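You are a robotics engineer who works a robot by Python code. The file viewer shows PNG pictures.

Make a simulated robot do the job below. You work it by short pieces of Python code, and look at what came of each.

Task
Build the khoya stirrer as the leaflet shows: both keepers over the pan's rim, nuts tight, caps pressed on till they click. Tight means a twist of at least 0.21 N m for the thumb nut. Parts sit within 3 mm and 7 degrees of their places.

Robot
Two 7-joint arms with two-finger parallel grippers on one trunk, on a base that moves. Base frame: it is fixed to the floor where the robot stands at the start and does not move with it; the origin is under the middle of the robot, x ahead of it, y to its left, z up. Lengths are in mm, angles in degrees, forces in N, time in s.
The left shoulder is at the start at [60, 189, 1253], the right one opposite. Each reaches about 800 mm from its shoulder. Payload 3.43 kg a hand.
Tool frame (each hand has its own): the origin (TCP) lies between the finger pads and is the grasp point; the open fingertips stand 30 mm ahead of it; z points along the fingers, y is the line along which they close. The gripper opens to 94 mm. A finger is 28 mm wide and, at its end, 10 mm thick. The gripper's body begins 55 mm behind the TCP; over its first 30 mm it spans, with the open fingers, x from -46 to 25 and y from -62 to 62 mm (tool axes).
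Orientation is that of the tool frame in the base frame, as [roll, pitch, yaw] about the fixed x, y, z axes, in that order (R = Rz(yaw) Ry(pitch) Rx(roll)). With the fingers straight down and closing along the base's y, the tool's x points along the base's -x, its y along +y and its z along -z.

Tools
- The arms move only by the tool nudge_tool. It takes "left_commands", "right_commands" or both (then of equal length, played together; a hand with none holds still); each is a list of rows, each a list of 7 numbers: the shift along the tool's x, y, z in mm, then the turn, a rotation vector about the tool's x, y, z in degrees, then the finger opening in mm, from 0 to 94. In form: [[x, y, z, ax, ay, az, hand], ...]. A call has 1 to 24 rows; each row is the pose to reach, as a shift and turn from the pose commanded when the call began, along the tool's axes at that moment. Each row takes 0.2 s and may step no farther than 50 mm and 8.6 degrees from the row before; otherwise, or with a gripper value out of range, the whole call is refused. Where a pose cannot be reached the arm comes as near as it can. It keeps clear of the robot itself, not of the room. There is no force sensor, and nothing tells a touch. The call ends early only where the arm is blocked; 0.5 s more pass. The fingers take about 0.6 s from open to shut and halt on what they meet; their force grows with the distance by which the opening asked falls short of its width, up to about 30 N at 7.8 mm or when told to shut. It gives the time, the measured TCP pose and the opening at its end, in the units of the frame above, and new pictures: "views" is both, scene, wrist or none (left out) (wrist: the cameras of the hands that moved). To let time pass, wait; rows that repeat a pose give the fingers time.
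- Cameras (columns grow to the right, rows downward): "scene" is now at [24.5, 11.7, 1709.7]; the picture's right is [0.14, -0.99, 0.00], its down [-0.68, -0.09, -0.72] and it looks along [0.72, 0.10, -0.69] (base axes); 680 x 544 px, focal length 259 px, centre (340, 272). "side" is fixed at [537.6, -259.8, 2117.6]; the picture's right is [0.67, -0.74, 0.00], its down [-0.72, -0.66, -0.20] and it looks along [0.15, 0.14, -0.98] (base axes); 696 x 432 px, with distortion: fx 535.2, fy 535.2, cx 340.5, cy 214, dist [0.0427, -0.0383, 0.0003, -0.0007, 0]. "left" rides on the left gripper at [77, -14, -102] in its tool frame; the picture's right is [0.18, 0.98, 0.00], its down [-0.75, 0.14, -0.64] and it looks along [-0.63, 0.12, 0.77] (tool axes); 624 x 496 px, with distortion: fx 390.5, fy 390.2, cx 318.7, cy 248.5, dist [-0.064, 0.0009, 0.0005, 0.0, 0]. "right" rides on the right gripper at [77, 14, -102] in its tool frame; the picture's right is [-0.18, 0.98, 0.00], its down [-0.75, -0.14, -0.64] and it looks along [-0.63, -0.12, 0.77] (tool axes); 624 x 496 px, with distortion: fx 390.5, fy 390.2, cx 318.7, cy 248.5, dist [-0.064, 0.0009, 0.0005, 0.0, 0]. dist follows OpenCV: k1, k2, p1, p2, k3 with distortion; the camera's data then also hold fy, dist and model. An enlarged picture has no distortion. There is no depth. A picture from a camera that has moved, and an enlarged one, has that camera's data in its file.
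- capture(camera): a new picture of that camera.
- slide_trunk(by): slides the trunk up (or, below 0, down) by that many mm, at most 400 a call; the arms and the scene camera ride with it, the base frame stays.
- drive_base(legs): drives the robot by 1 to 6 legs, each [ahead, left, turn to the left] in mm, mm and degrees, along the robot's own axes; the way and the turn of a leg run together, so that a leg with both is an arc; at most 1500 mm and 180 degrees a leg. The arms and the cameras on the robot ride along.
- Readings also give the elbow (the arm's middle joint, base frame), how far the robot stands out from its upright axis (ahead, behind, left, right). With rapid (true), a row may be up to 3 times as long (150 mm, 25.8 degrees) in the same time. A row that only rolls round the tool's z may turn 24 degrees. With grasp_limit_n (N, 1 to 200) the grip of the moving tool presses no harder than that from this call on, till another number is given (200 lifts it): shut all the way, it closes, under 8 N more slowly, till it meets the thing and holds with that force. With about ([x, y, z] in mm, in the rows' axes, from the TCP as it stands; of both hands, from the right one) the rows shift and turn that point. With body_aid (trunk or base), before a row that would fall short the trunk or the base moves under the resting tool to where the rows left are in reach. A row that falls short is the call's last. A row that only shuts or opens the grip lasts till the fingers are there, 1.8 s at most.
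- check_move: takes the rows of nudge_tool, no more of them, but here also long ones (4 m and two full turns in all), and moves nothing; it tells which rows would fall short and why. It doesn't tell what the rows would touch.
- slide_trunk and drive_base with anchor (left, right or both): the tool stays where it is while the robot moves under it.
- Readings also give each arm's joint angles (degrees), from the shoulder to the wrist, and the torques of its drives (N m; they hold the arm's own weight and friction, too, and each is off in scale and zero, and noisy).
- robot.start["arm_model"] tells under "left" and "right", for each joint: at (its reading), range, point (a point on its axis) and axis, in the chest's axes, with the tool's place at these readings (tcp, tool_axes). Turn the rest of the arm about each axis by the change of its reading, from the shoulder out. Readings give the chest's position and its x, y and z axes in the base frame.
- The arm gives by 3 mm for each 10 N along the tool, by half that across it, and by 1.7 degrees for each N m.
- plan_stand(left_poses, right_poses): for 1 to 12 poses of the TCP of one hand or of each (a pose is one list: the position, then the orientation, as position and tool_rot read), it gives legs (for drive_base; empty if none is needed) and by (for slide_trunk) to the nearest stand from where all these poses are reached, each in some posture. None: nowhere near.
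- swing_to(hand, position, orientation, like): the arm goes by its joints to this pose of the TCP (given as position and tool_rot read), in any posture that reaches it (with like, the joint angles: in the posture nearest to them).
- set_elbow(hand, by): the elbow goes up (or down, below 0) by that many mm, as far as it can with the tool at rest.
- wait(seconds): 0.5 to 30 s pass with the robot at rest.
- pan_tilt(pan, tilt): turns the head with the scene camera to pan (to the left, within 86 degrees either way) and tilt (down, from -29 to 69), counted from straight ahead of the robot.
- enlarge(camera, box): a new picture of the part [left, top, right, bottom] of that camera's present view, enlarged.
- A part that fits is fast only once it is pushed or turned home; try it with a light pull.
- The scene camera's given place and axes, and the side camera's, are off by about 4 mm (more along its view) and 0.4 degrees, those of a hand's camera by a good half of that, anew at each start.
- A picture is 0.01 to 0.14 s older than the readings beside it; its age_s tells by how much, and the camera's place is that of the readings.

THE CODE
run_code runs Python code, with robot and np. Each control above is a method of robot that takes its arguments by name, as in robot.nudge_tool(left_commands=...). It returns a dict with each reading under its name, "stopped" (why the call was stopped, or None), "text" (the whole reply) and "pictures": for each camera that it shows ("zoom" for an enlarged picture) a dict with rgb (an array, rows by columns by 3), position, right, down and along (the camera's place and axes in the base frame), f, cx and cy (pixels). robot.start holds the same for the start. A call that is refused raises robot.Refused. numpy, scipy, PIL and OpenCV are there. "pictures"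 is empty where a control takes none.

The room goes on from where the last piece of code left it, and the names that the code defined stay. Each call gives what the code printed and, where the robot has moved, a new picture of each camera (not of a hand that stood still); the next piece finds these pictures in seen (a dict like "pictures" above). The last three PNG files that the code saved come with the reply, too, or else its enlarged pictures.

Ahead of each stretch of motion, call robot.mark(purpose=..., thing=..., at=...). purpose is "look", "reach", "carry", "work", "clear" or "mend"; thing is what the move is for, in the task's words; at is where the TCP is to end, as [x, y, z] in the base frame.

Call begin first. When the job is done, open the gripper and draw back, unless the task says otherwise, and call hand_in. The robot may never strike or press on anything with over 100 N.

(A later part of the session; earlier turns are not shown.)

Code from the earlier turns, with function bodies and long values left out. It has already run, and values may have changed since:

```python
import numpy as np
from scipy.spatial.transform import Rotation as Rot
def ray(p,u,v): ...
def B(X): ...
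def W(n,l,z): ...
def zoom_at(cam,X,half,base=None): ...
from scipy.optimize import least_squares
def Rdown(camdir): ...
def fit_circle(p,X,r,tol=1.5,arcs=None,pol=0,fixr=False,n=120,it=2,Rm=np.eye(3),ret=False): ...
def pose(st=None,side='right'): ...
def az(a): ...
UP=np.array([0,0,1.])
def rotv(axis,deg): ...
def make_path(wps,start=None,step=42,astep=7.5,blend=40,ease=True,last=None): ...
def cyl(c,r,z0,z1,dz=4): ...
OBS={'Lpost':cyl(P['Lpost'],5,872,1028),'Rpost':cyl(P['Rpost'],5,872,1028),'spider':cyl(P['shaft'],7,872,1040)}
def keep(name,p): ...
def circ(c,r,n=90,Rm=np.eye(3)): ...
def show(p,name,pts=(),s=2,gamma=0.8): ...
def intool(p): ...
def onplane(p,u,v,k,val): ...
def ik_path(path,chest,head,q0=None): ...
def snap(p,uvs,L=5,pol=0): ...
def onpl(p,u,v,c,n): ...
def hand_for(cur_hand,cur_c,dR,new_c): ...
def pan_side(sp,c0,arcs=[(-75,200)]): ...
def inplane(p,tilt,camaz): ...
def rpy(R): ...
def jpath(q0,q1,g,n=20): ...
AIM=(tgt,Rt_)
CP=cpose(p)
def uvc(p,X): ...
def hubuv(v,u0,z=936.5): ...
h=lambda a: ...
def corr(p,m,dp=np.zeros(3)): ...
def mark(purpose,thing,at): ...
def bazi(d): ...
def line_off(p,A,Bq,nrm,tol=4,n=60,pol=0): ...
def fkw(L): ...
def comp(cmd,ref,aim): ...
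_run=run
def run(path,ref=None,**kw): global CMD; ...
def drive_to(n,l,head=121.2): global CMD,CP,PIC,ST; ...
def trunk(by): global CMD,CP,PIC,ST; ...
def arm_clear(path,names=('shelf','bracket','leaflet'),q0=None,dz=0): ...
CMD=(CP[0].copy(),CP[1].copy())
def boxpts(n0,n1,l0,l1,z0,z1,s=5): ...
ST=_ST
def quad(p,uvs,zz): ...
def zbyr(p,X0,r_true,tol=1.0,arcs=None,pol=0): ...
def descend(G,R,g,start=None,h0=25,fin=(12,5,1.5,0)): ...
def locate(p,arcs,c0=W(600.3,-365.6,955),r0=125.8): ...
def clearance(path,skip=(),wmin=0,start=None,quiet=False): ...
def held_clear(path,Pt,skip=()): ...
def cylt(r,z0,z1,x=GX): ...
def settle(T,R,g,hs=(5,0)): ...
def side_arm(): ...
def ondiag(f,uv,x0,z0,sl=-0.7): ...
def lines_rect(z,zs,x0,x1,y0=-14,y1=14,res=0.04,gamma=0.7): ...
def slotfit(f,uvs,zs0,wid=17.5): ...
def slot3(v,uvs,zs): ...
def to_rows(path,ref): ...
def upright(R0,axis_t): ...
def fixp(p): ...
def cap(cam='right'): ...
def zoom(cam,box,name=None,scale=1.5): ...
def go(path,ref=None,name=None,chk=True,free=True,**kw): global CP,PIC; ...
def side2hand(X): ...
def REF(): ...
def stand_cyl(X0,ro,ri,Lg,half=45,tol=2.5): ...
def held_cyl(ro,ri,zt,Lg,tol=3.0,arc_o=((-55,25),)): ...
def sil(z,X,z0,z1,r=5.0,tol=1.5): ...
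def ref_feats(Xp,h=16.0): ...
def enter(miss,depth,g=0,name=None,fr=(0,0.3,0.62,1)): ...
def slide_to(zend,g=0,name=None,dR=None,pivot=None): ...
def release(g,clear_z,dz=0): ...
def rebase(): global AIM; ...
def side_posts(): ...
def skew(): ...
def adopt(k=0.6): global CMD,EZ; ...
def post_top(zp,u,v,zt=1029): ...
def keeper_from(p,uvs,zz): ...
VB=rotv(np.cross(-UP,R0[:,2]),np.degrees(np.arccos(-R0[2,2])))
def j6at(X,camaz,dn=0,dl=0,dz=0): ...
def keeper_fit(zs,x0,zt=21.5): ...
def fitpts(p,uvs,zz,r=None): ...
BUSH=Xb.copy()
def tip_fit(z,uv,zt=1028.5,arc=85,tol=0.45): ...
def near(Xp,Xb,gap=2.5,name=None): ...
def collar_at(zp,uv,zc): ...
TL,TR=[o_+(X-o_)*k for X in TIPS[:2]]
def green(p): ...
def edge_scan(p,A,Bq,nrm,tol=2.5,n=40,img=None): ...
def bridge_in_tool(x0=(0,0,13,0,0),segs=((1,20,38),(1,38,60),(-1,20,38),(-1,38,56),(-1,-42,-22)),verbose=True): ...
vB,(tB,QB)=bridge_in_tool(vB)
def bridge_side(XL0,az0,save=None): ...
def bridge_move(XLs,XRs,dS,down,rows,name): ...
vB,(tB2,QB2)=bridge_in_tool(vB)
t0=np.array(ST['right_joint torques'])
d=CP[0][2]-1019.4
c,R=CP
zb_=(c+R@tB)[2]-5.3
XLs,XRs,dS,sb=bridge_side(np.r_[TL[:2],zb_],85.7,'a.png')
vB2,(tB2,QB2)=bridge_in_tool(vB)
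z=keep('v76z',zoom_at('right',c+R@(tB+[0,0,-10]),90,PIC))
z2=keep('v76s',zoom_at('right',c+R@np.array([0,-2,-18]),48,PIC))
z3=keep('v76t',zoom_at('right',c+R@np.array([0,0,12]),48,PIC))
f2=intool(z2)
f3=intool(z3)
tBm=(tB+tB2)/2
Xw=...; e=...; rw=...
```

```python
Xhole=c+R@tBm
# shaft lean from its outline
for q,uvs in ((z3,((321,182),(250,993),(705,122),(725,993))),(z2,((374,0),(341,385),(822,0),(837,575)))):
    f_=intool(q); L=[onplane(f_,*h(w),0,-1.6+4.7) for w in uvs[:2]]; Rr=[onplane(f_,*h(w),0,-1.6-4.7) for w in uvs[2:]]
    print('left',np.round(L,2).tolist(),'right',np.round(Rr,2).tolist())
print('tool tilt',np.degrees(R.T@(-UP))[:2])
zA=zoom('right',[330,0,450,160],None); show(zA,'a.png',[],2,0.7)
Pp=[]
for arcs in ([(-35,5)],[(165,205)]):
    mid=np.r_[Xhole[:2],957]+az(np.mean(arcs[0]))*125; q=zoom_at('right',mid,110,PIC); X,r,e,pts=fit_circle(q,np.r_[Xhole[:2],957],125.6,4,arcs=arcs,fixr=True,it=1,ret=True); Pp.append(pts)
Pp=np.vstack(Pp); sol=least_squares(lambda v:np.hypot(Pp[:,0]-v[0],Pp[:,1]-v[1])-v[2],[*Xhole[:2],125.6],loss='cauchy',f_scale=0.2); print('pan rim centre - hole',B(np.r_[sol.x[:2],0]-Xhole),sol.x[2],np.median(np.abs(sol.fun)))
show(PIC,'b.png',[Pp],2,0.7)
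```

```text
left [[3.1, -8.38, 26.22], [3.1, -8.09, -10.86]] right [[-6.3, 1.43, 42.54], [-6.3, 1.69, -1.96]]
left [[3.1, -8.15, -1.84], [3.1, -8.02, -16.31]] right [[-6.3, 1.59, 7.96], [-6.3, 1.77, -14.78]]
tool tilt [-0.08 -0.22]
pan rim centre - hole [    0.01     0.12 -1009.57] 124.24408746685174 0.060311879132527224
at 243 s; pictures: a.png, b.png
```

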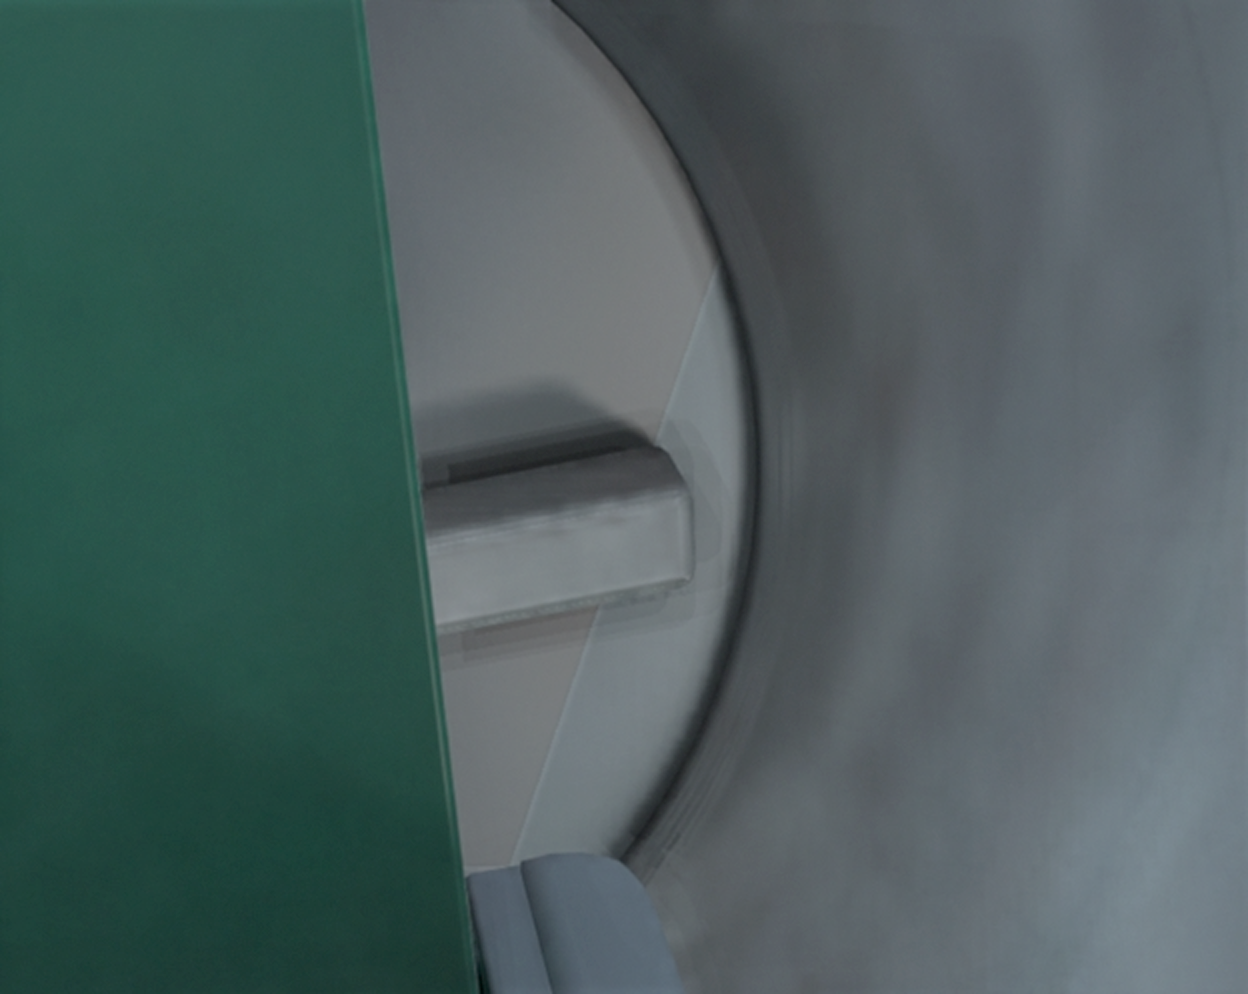

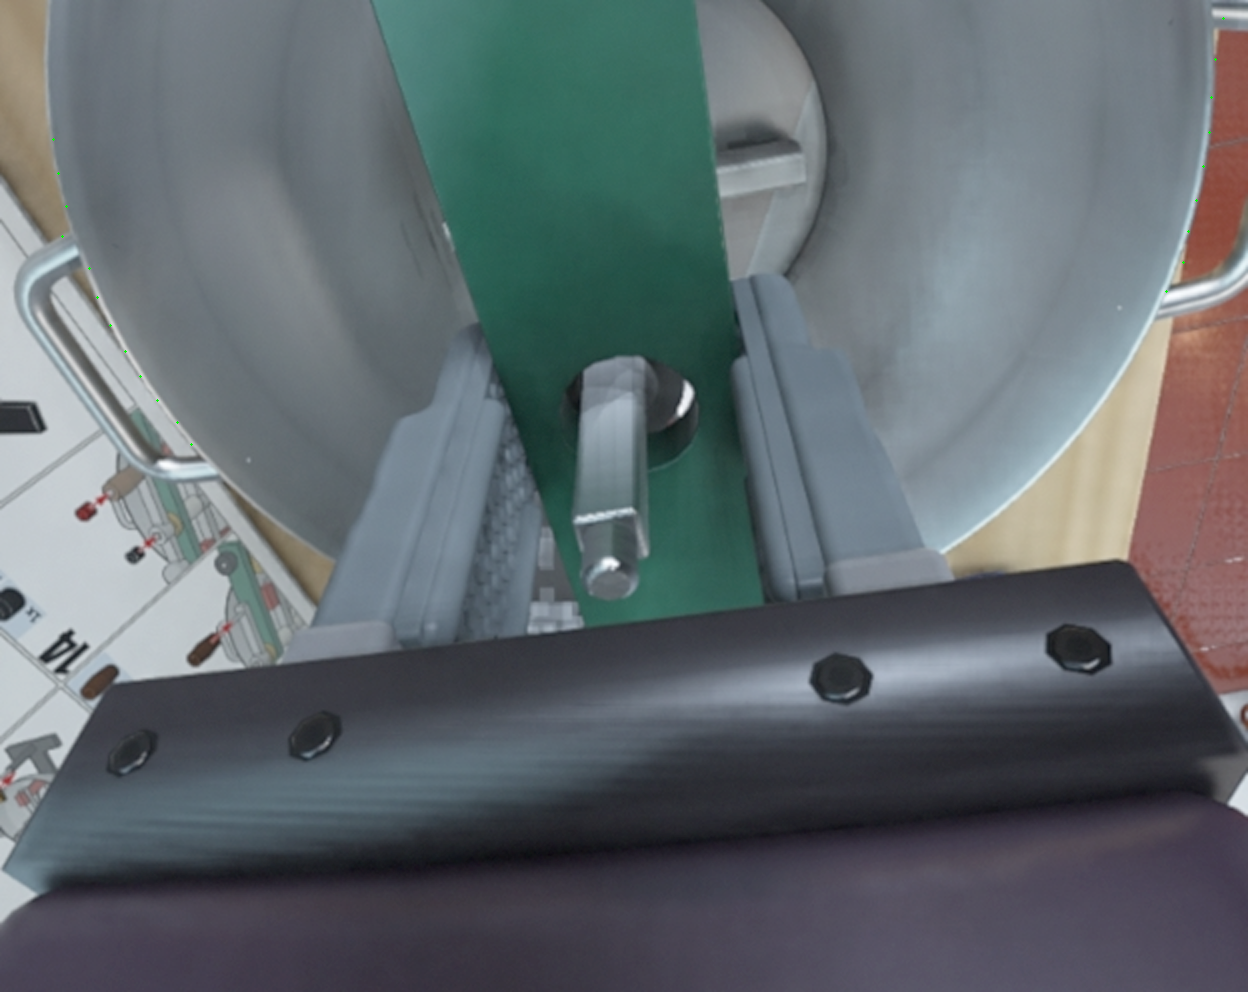

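```python
OBS['bridge']=np.array([Xhole+az(85.6)*x_+az(175.6)*y_-UP*z_ for x_ in np.arange(-185,186,4) for y_ in (-20,-10,0,10,20) for z_ in (0,12)])
p0,R0=REF(); sh=R@np.array([-1.6,-3.2,0]); sh[2]=0
lift=1043-p0[2]+1.2   # the hand presses about 1 mm on the bridge now
GSH=p0+sh+UP*lift
mark('mend','paddle',GSH)
pa=[(p0,R0,52),(p0+UP*8+sh*0.3,R0,52),(p0+UP*(lift-3)+sh,R0,50),(GSH,R0,40),(GSH,R0,0)]
go(pa,ref=REF(),name='v77',chk=False)
c,R=CP; z=keep('v77z',zoom_at('right',c+R@np.array([0,0,20]),75,PIC)); show(z,'a.png',[circ(np.r_[c[:2],Xhole[2]],12)],2,0.7)
```

```text
t 245.3 at [ 601.01 -363.89 1043.77] off aim [-0.54 -3.25 -0.43] e [-6.59 -6.4   0.63] tcp-cmd [-6.98 -4.16  1.  ] rot [-0.13  0.   -0.79] w 9.5 
 q [38.9, 38.3, 30.0, 95.8, 0.5, 16.0, -35.2] tq [-0.2, -11.33, -8.11, -3.08, -0.12, 0.13, -0.04]
at 245 s; pictures: scene, right, side, a.png
```

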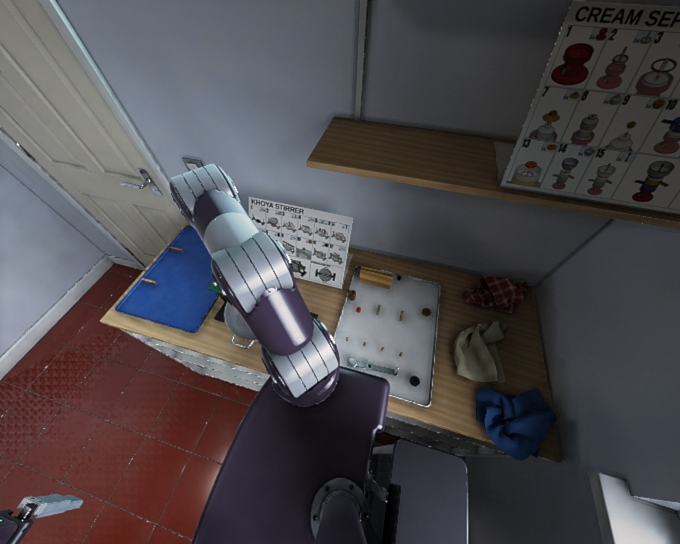

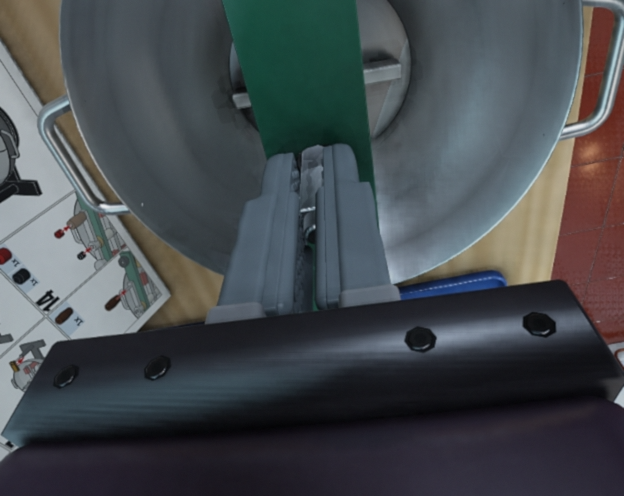

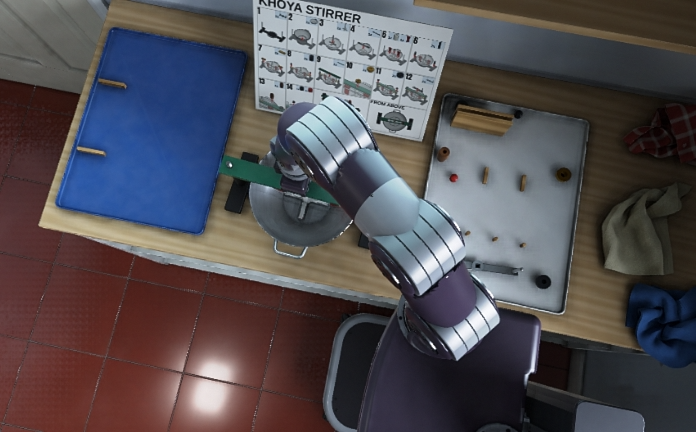

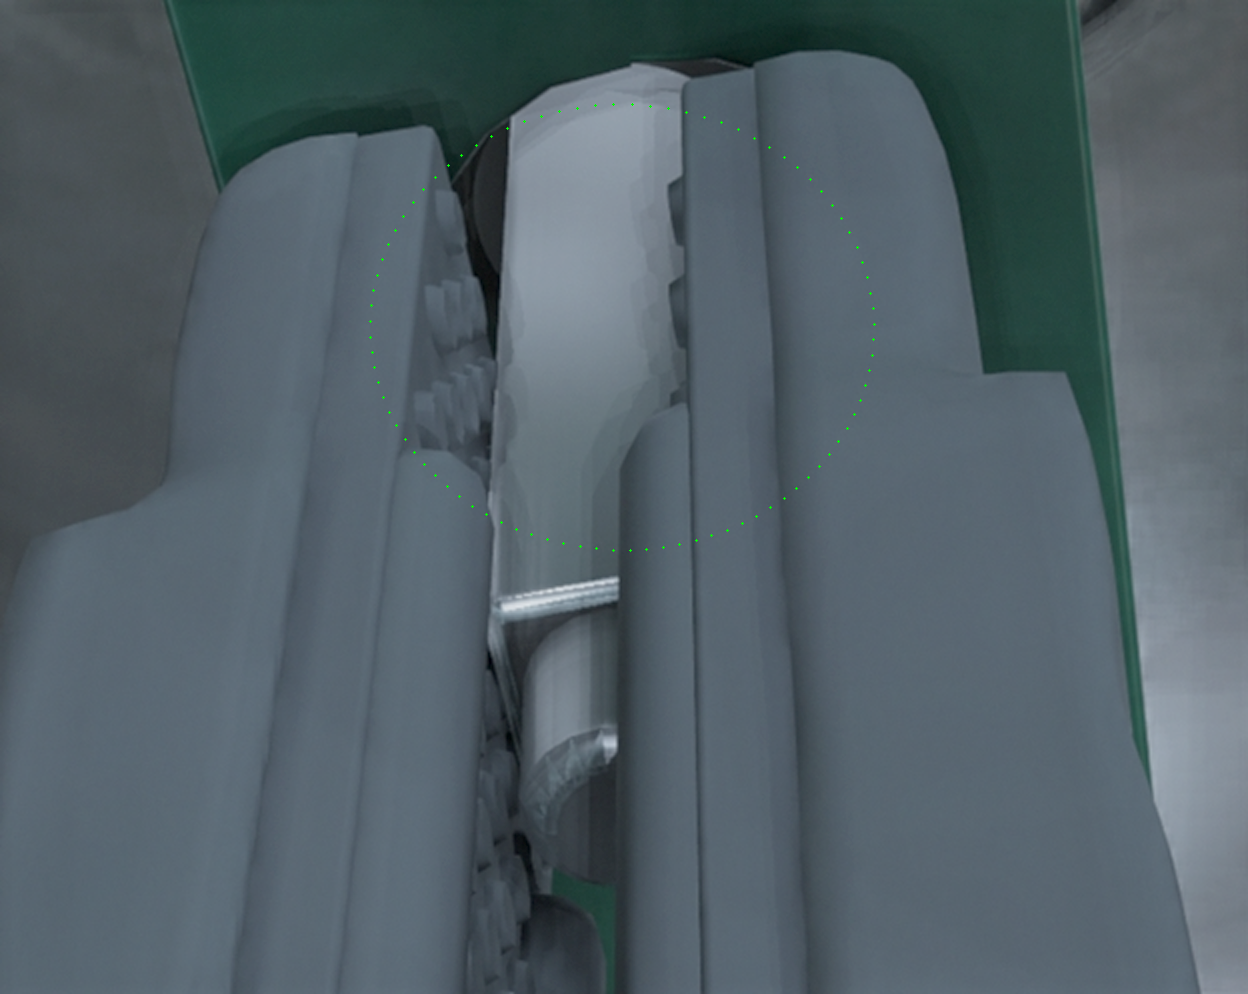

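```python
notch=onplane(f3,*h((515,100)),2,tBm[2])-tBm; print('notch',notch)
def bridge_edges(y0,z0,segs=((1,18,34),(1,34,52),(-1,18,34),(-1,34,50))):
    c,R=CP; obs=[]
    for sg,xa,xb in segs:
        A=c+R@[xa,y0+20*sg,z0]; Bq=c+R@[xb,y0+20*sg,z0]; q=zoom_at('right',(A+Bq)/2,55,PIC); f=intool(q)
        obs+=[(sg,ray(f,*w)) for w in edge_scan(q,A,Bq,R[:,1]*sg,3.0,n=25)]
    def res(v):
        out=[]
        for sg,(o,d) in obs: Pq=o+d*(v[1]+0.15-o[2])/d[2]; out.append(Pq[1]-v[0]-Pq[0]*np.radians(v[2])-19.9*sg)
        return out
    s_=least_squares(res,[y0,z0,0],loss='cauchy',f_scale=0.05); print('edges y,z,yaw',s_.x.round(2),len(obs),np.median(np.abs(s_.fun)).round(3)); return s_.x
yb,zb_,yw=bridge_edges(2.5,34)
f=intool(z); Hh=onplane(f,*h((632,64)),2,zb_)-notch; print('hole centre in tool',Hh)
# shaft: its square's top lies 26.3 above the bridge's top
e_old=onplane(f2,*h((400,388)),2,-16.0); print('old edge',e_old,'rel',e_old-[-1.6,-3.15,-16])
e_new=onplane(f,*h((520,603)),2,zb_-26.26); print('new edge',e_new,'shaft x',e_new[0]-(e_old[0]+1.6))
```

```text
notch [12.1   0.03 -0.  ]
edges y,z,yaw [ 2.83 33.8   0.6 ] 100 0.012
hole centre in tool [ 1.64  2.96 33.8 ]
old edge [  2.5  -6.8 -16. ] rel [ 4.1  -3.65  0.  ]
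new edge [ 3.58 -3.48  7.54] shaft x -0.5161504473135405
at 245 s; pictures: 635_zoom.png, 636_zoom.png, 637_zoom.png
```

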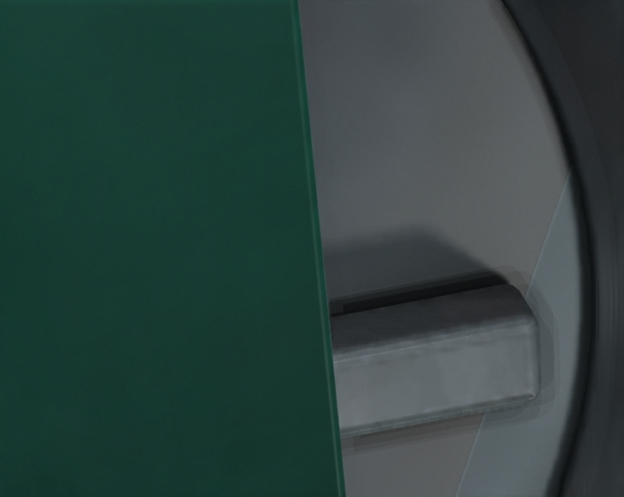

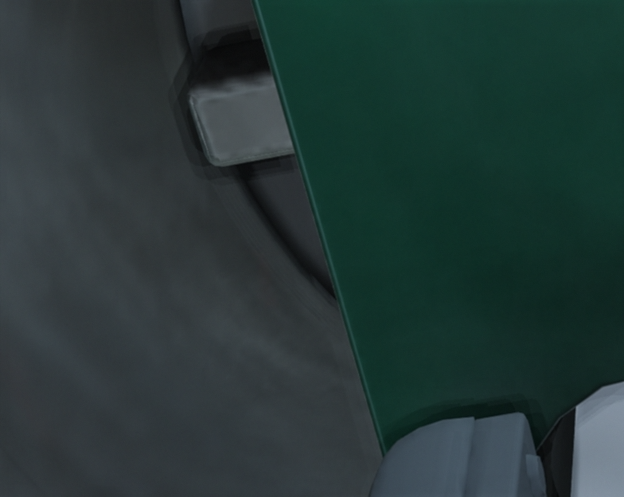

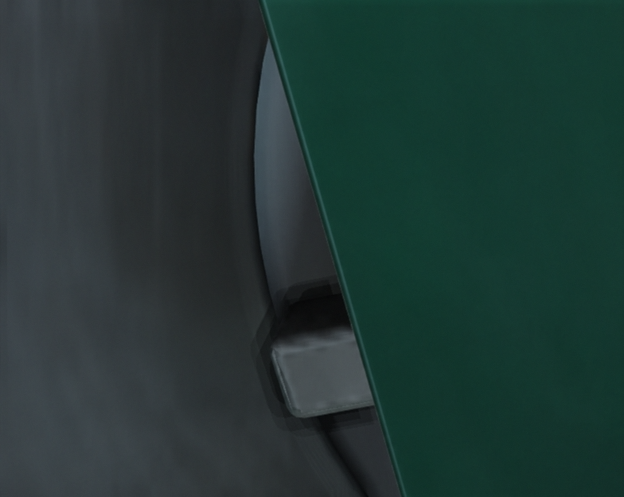

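```python
p0,R0=REF(); sh=R@np.array([2.3,2.8,0]); sh[2]=0; Ry=rotv(UP,-0.4)@R0
go([(p0+UP*2.4,R0,0),(p0+UP*2.6+sh*0.7,Ry,0),(p0+UP*2.4+sh,Ry,0),(p0+sh-UP*0.2,Ry,0)],ref=REF(),name='v78',chk=False)
c,R=CP; yb,zb_,yw=bridge_edges(0,34)
z=keep('v78z',zoom_at('right',c+R@np.array([0,0,20]),75,PIC)); show(z,'a.png',[circ(c+R@[0,0,zb_],12)],2,0.7)
```

```text
t 246.4 at [ 597.38 -363.35 1043.82] off aim [-0.67  2.63  0.26] e [-7.62 -4.    1.05] tcp-cmd [-7.97 -6.32  1.05] rot [-0.29 -0.15 -0.52] w 9.5 
 q [38.8, 37.7, 30.4, 96.6, 1.3, 15.3, -35.3] tq [-0.01, -11.14, -8.41, -3.16, 0.04, -0.05, -0.13]
edges y,z,yaw [-0.74 33.87  0.14] 100 0.011
at 246 s; pictures: scene, right, side, a.png
```

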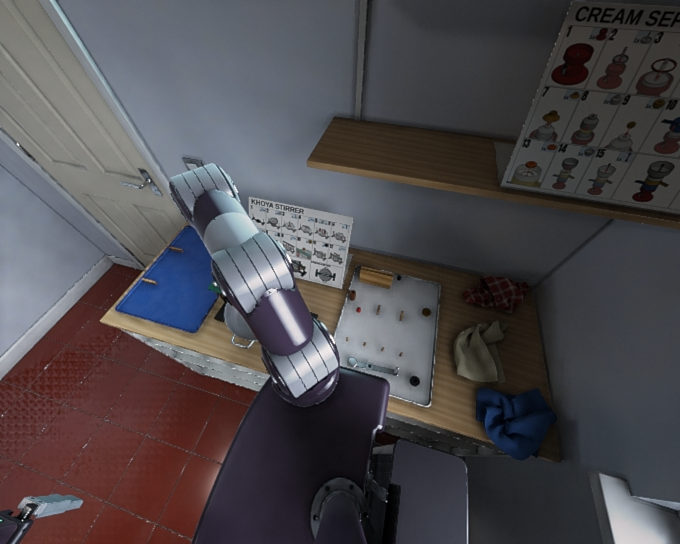

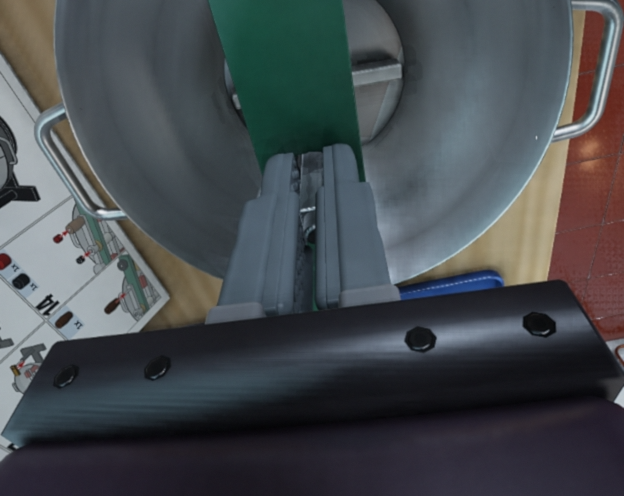

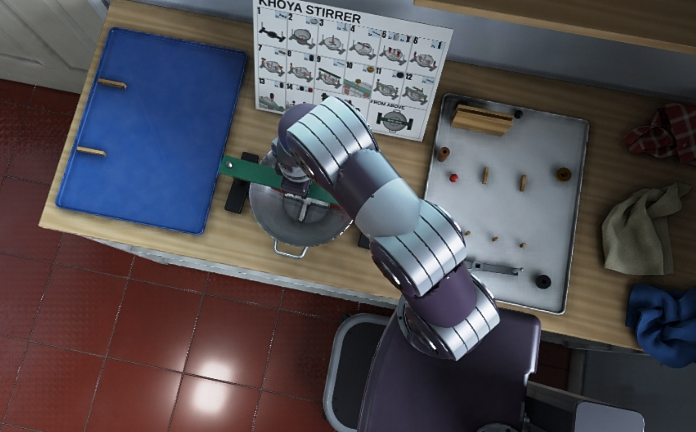

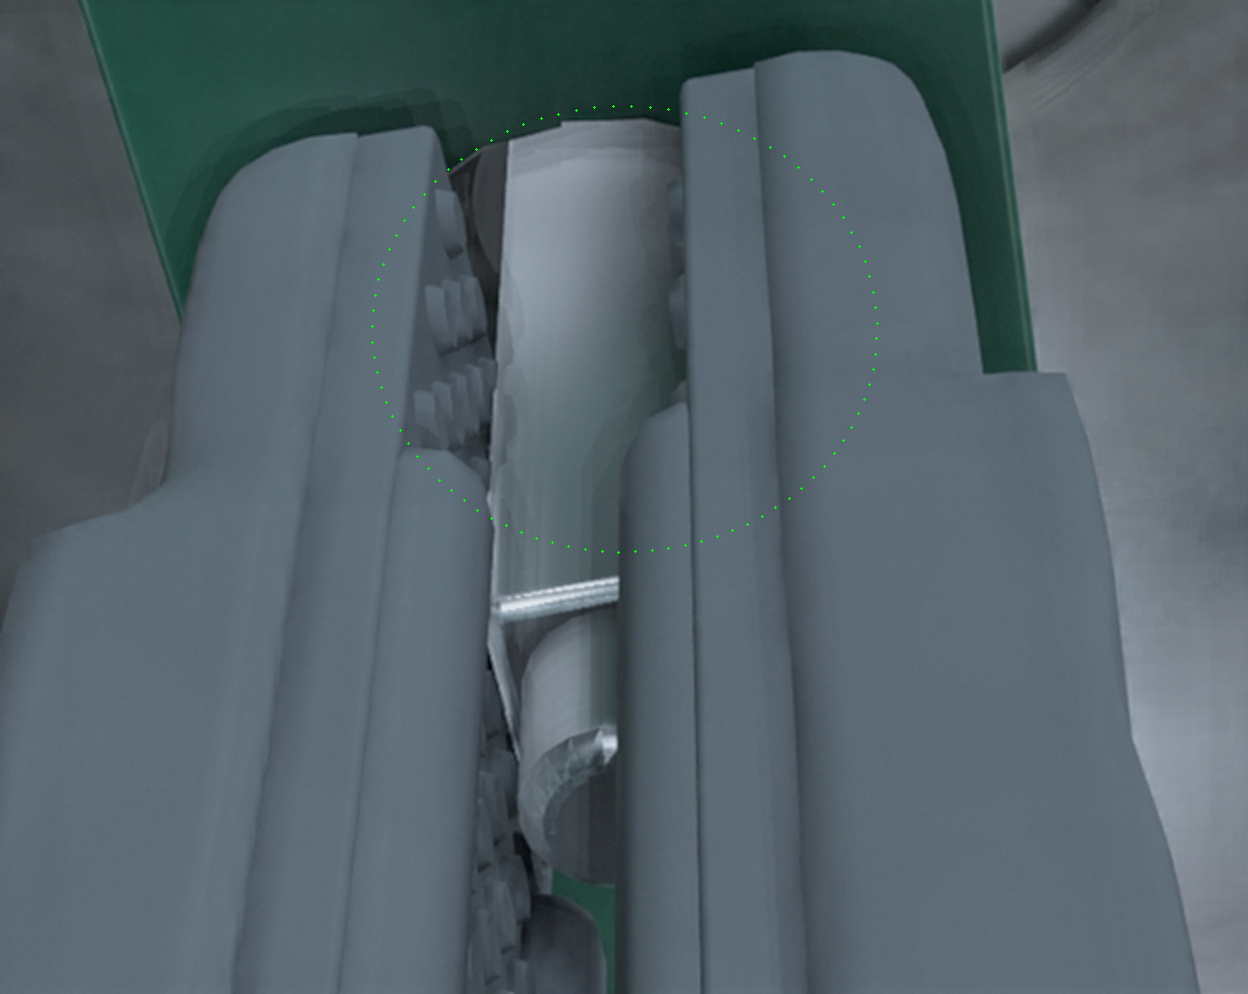

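```python
f=intool(z); Hh=onplane(f,*h((561,122)),2,zb_)-notch; print('hole centre in tool',Hh)
zA=zoom('right',[215,0,425,167],None); show(zA,'a.png',[],2,0.6)
print(B(BUSH))
RBu=VB@Rdown(200); GBu=BUSH+UP*19; HBu=GBu+UP*40
p0,R0=AIM; rel=[(p0,R0,36),(p0+UP*12,R0,44),(p0+UP*38,R0,48)]
pa=rel+make_path([(p0+UP*48+az(300)*40,R0,50),(W(700,-600,1050),VB@Rdown(235),52),(HBu+UP*45,RBu,52),(HBu,RBu,52)],start=rel[-1],blend=30)
OBS['shaft']=cyl(c,7,960,1047)
m=clearance(pa[1:],start=(*CP,36)); arm_clear(pa); print(len(pa))
o=ik_path(pa+[(GBu,RBu,52)],np.array(ST['chest position']),ST['robot x, y, heading'][2]); print(o[-1][0].round(),o[-1][1])
print(robot.check_move(right_commands=to_rows([pa[5],pa[10],pa[-1],(GBu,RBu,52)],AIM))['text'][:600])
```

```text
hole centre in tool [-0.55 -0.75 33.87]
[ 774.12 -952.48  885.  ]
hand {'shaft': (11.4, 'f1', 2), 'bush': (26.0, 'f1', 19), 'whiteon': (22.8, 'f2', 0), 'bridge': (7.0, 'f2', 0)}
arm {'shelf': (52, 13), 'bracket': (105, 10), 'leaflet': (180, 11)} ik err 0.0 q end [127.  78.  12.  53.  -0.  37. -57.] j6 11.0 37.0 j7 -58.0 -33.0
21
[127.  87.  10.  46.  -0.  37. -57.] 8.541516858623476e-05
every row is in reach
at 246 s; pictures: scene, side, a.png
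```

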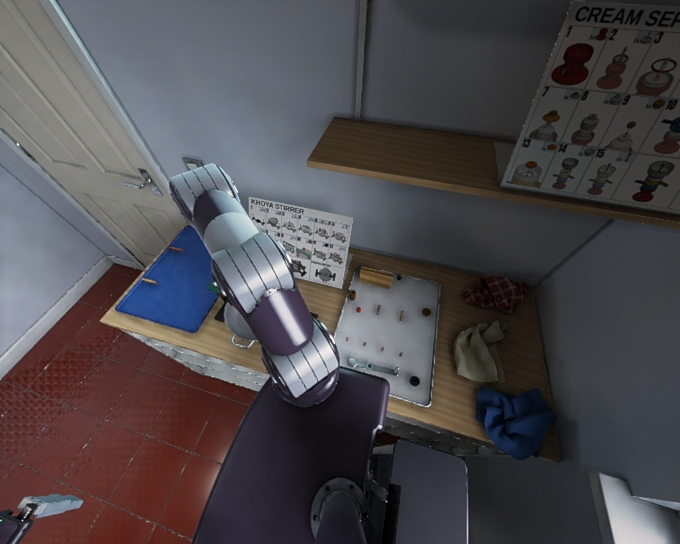

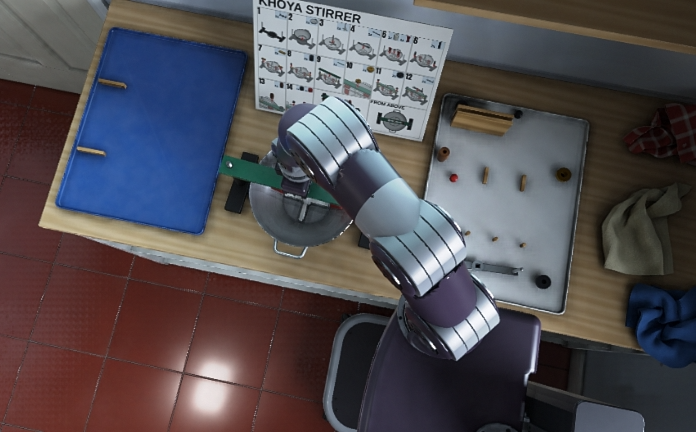

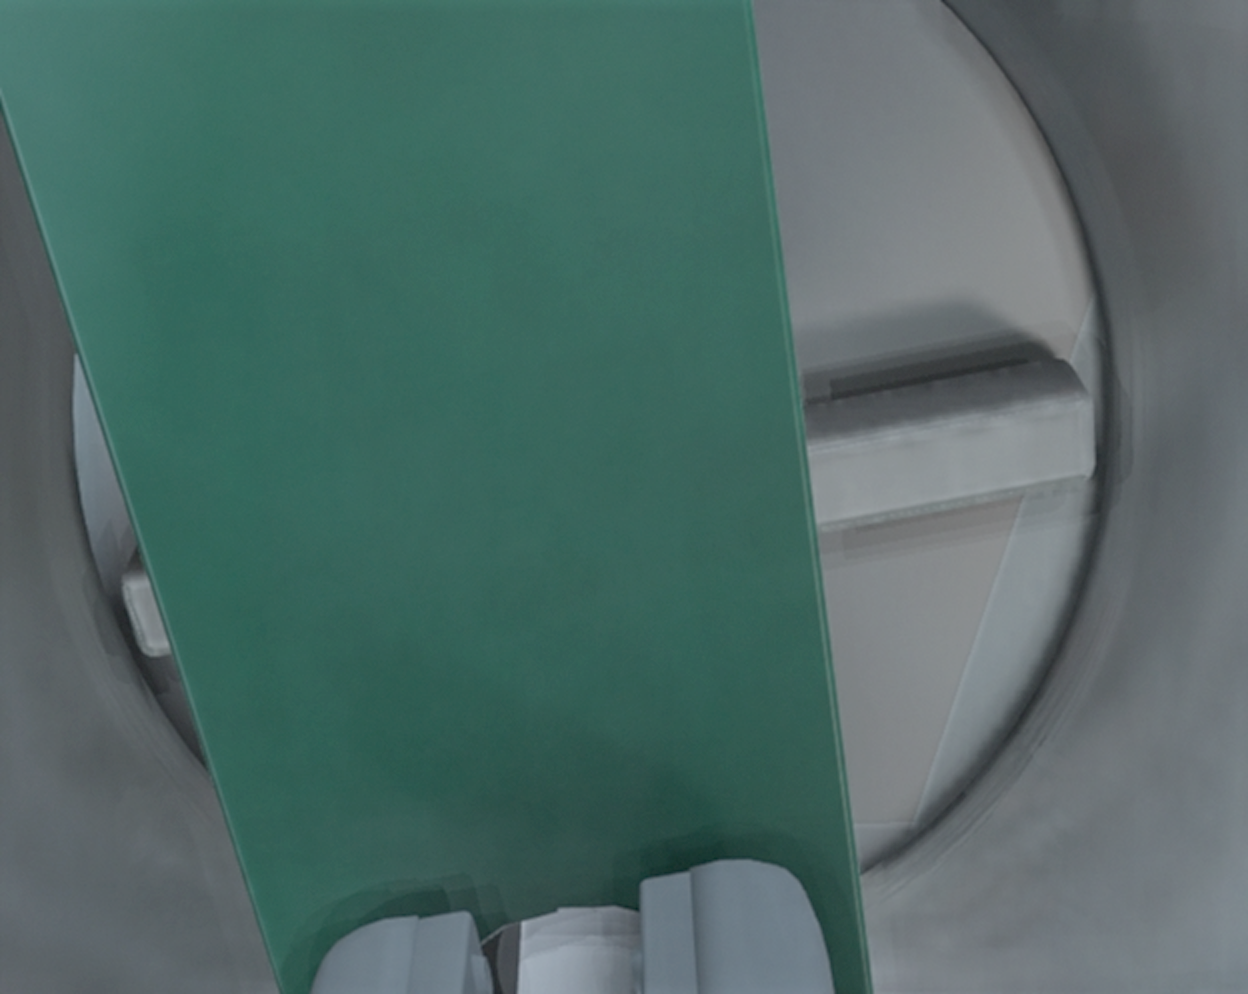

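```python
RBu=VB@Rdown(245); GBu=BUSH+UP*23; HBu=GBu+UP*36
pa=rel+make_path([(p0+UP*48+az(300)*40,R0,50),(W(700,-600,1050),VB@Rdown(255),50),(HBu+UP*45,RBu,50),(HBu,RBu,50)],start=rel[-1],blend=30)
m=clearance(pa[1:],start=(*CP,36)); arm_clear(pa)
mark('reach','bush',GBu); go(pa,ref=AIM,name='v79')
z=keep('v79z',zoom_at('right',BUSH-UP*6,62,PIC)); Xo,r,e=zbyr(z,fit_circle(z,BUSH,17,4,it=3)[0],17,0.6); Xi,ri,ei=fit_circle(z,Xo,7.7,0.6,it=3); print('bush',B(Xo),r,e,B(Xi),ri)
show(z,'a.png',[circ(Xo,17),circ(Xi,ri),circ(Xo-UP*9,17),circ(Xo-UP*20,11.5)],2,0.6)
zz=zoom_at('side',W(600,-365,990),105); show(zz,'b.png',[],2)
```

```text
hand {'shaft': (11.4, 'f1', 2), 'bush': (26.0, 'f2', 19), 'whiteon': (22.8, 'f2', 0), 'bridge': (7.0, 'f2', 0)}
arm {'shelf': (52, 13), 'bracket': (105, 10), 'leaflet': (180, 11)} ik err 0.0 q end [ 127.   78.   12.   53.   -0.   37. -102.] j6 11.0 37.0 j7 -102.0 -33.0
t 251.9 at [ 754.43 -891.3   947.73] off aim [-19.68  61.18   3.73] e [  66.93 -147.93  -22.54] tcp-cmd [  64.86 -148.    -21.97] rot [-0.07 -0.17 -0.47] w 49.4 
 q [122.6, 65.4, 23.2, 66.4, 0.6, 25.0, -98.4] tq [-0.05, -14.71, -8.66, -3.92, -0.09, -0.05, -0.02]
bush [ 773.43 -952.23  883.3 ] 16.826058639379244 0.010187669513905817 [ 773.46 -952.23  883.3 ] 7.713602311194176
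at 252 s; pictures: scene, right, side, a.png, b.png
```

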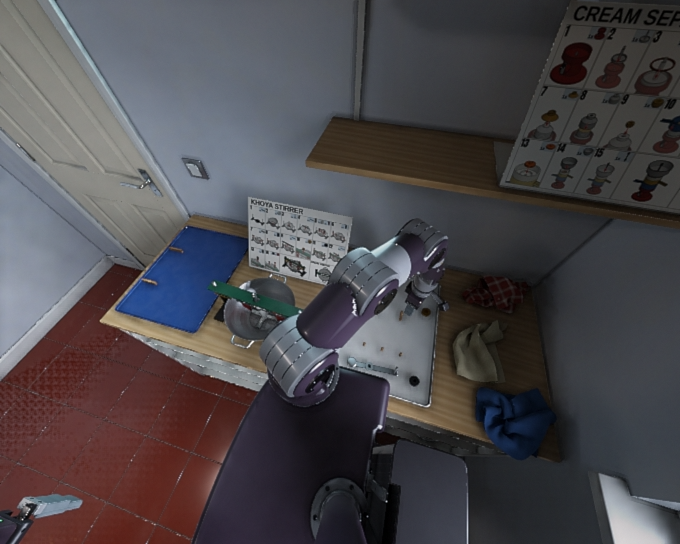

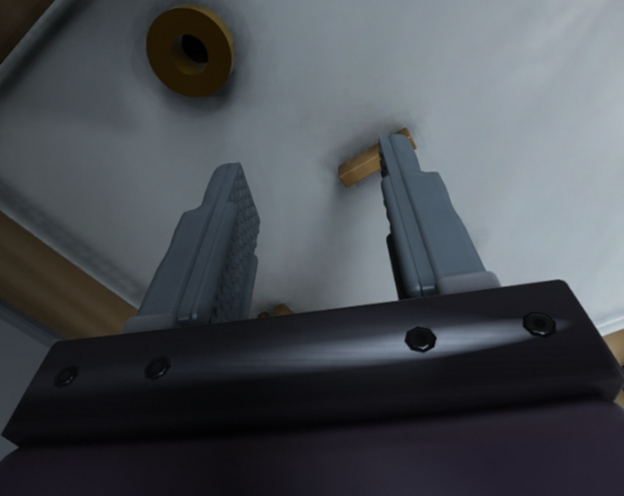

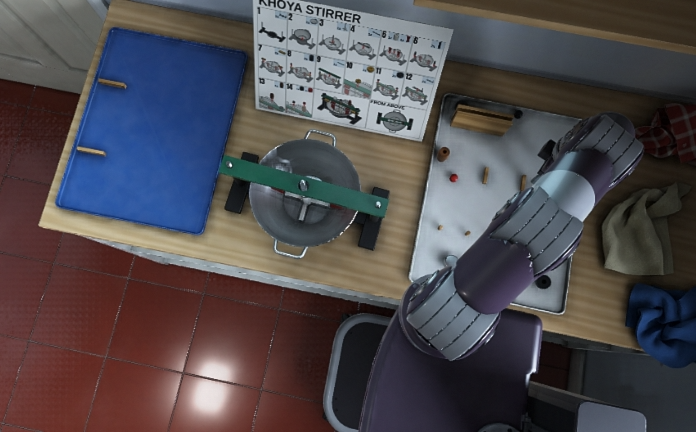

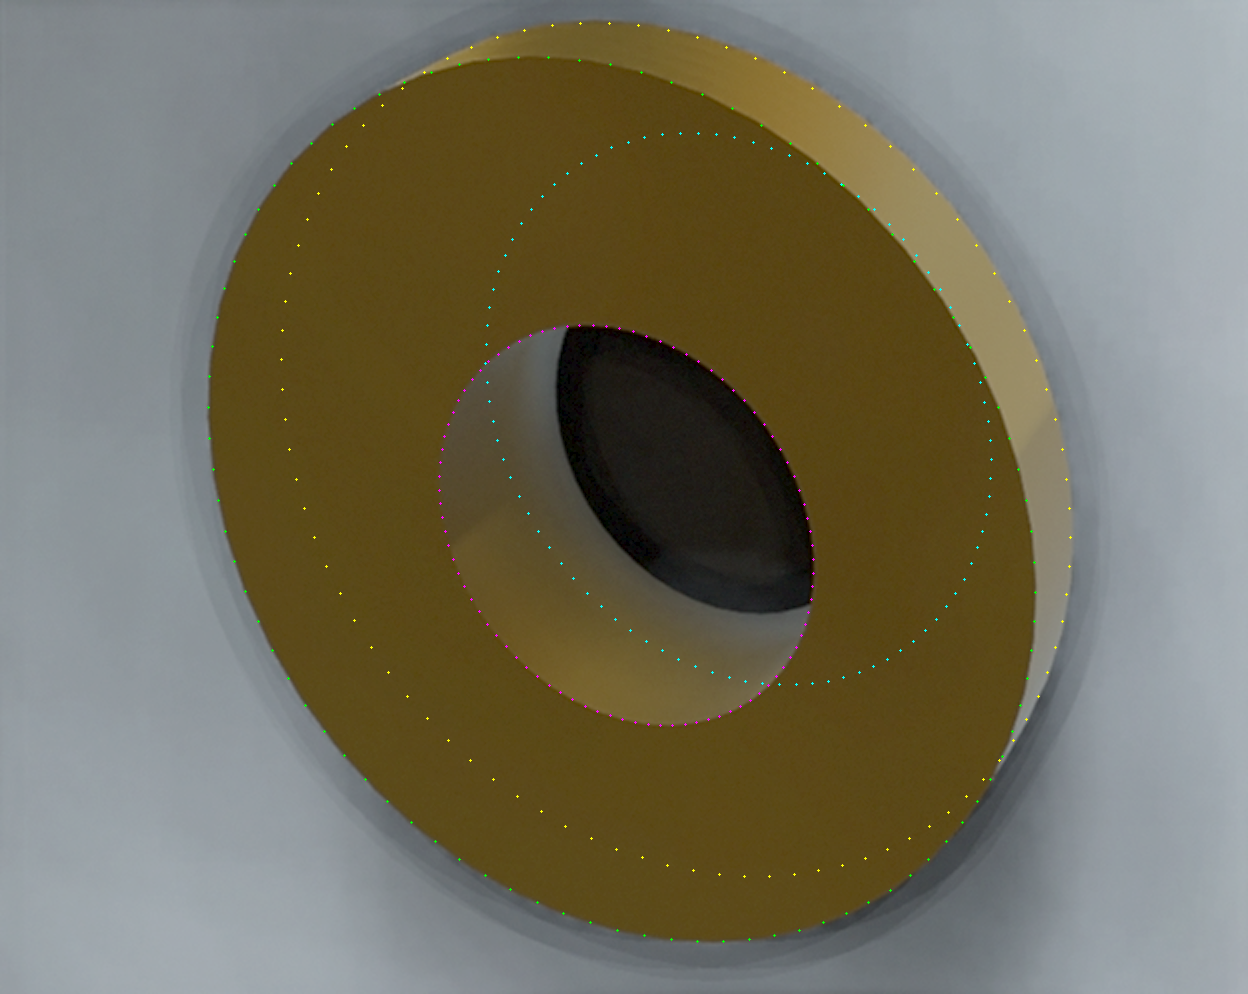

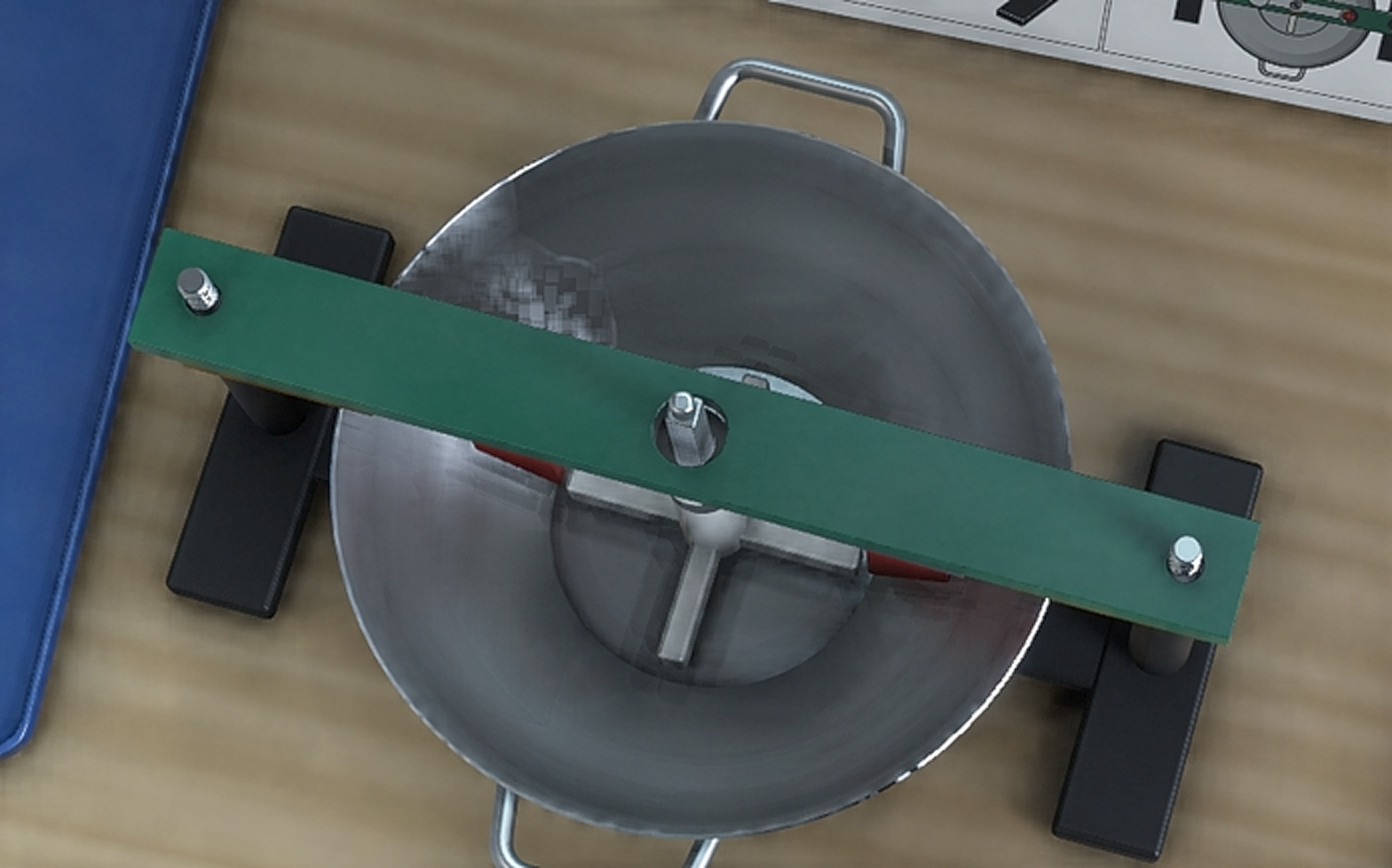

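```python
print(ST['stopped']); print(ST['text'][:2500])
sc=cap('scene'); q=zoom('scene',[360,170,480,266],None); show(q,'a.png',[],2,0.7)
```

```text
None
time: 251.9
left_position: [191.1, -269.9, 1223.2]
left_tool_rot: [179.9, 0.0, -58.9]
left_grip_width: 94.1
left_joint angles: [-5.0, 15.6, 9.2, 120.7, 0.1, 34.5, 4.9]
left_joint torques: [-0.63, -10.2, -8.36, -4.51, -0.01, -0.05, -0.02]
left_elbow: [268.5, -431.2, 1631.7]
right_position: [1105.3, -372.7, 948.3]
right_tool_rot: [-179.9, 0.2, -83.4]
right_grip_width: 49.4
right_joint angles: [122.6, 65.4, 23.2, 66.4, 0.6, 25.0, -98.4]
right_joint torques: [-0.05, -14.71, -8.66, -3.92, -0.09, -0.05, -0.02]
right_elbow: [957.5, -371.9, 1385.1]
right joints allow a turn about the tool's z of: [270.0, -70.0]
trunk travel left (down, up): [-921.0, 69.0]
robot x, y, heading: [526.1, -514.1, 121.1]
stands out: [427.0, 273.0, 258.0, 624.0]
chest position: [525.3, -513.2, 1350.8]
chest axes: [[-0.5188, 0.8549, 0.0005], [-0.8549, -0.5188, 0.0014], [0.0015, 0.0003, 1.0]]
head pan, tilt: [-74.9, 54.9]
at 252 s; pictures: a.png
```

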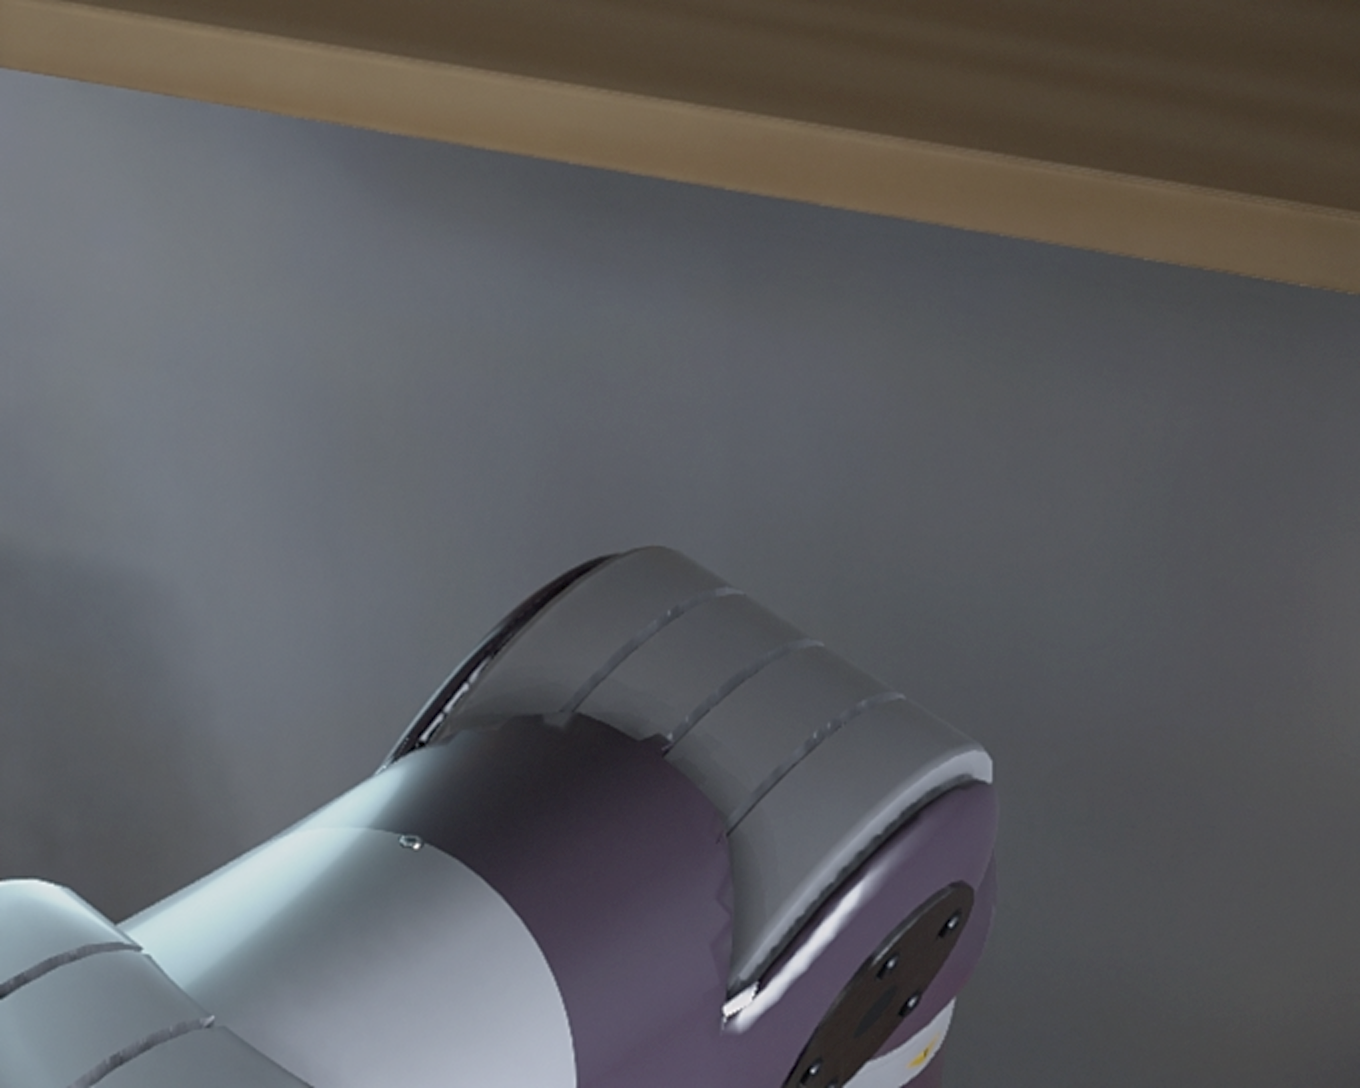

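```python
print(np.linalg.svd(CMD[1])[1],np.linalg.svd(R0)[1],np.linalg.svd(AIM[1])[1])
def ortho(M): U,_,Vt=np.linalg.svd(M); return U@Vt
def run(path,ref=None,**kw):
    global CMD,AIM
    ref=pose() if ref is None else ref
    ref=(ref[0],ortho(ref[1])); path=[(p,ortho(R),g) for p,R,g in path]
    r=_run(path,ref=ref,**kw); CMD=comp(CMD,ref,AIM); CMD=(CMD[0],ortho(CMD[1])); return r
CMD=(CP[0].copy(),ortho(CMD[1])); rebase()
print(np.degrees(Rot.from_matrix(RBu.T@CMD[1]).as_rotvec()),np.degrees(skew()))
```

```text
[1.12 0.78 0.62] [1.03 0.94 0.89] [1. 1. 1.]
[-0. -0. -0.] [-0.25  0.01  0.  ]
at 252 s; pictures: none, as the robot has not moved
```

```python
BUSH=Xo.copy(); GBu=BUSH+UP*23; del OBS['bush']
pick=make_path([(GBu+UP*26,RBu,50),(GBu+UP*12,RBu,50)],start=(*REF(),50),step=30,blend=12,ease=False)+[(GBu+UP*d,RBu,50) for d in (5,1.2,0)]+[(GBu,RBu,0)]
SH=W(598.0,-365.0,1046.3); T=SH+UP*(41+9)
carry=make_path([(GBu+UP*45,RBu,0),(W(705,-660,1030),RBu,0),(W(650,-470,1118),RBu,0),(T+UP*24,RBu,0),(T,RBu,0)],start=(GBu,RBu,0),blend=22)
m1=clearance(pick); m2=clearance(carry,wmin=34,start=(GBu,RBu,34)); m3=held_clear(carry,np.vstack([cylt(17,23,32,0),cylt(11.5,32,41,0)])); arm_clear(pick+carry)
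assert min(m1,m2,m3)>5
run(pick,ref=REF(),views='none',quiet=True); print(ST['right_grip_width'],ST['stopped'],B(pose()[0]-GBu))
assert 31<ST['right_grip_width']<35.5
mark('carry','bush',np.r_[T[:2],1041.5])
go(carry,ref=AIM,name='v80')
c,R=CP; z=keep('v80z',zoom_at('right',c+R@np.array([0,0,35]),95,PIC)); show(z,'a.png',[circ(c+R@[0,0,23],17)],2,0.7)
```

```text
hand {}
hand {'shaft': (21.2, 'f1', 17)}
held {'shaft': (8.8, 17)}
arm {'shelf': (53, 12), 'bracket': (111, 15), 'leaflet': (182, 14)} ik err 0.0 q end [ 38.  30.  29.  99.  -0.  22. -13.] j6 9.0 37.0 j7 -102.0 -13.0
33.0 None [-4.33  1.04  1.9 ]
t 258.7 at [ 589.67 -363.21 1100.17] off aim [-8.33  1.79  3.87] e [-8.33  1.79  3.87] tcp-cmd [-8.38 -0.15  4.1 ] rot [-0.35 -0.17 -0.56] w 33.0 
 q [37.6, 27.4, 30.3, 101.1, 1.0, 21.0, -14.0] tq [0.07, -10.95, -8.46, -3.65, -0.06, 0.03, -0.05]
at 259 s; pictures: scene, right, side, a.png
```

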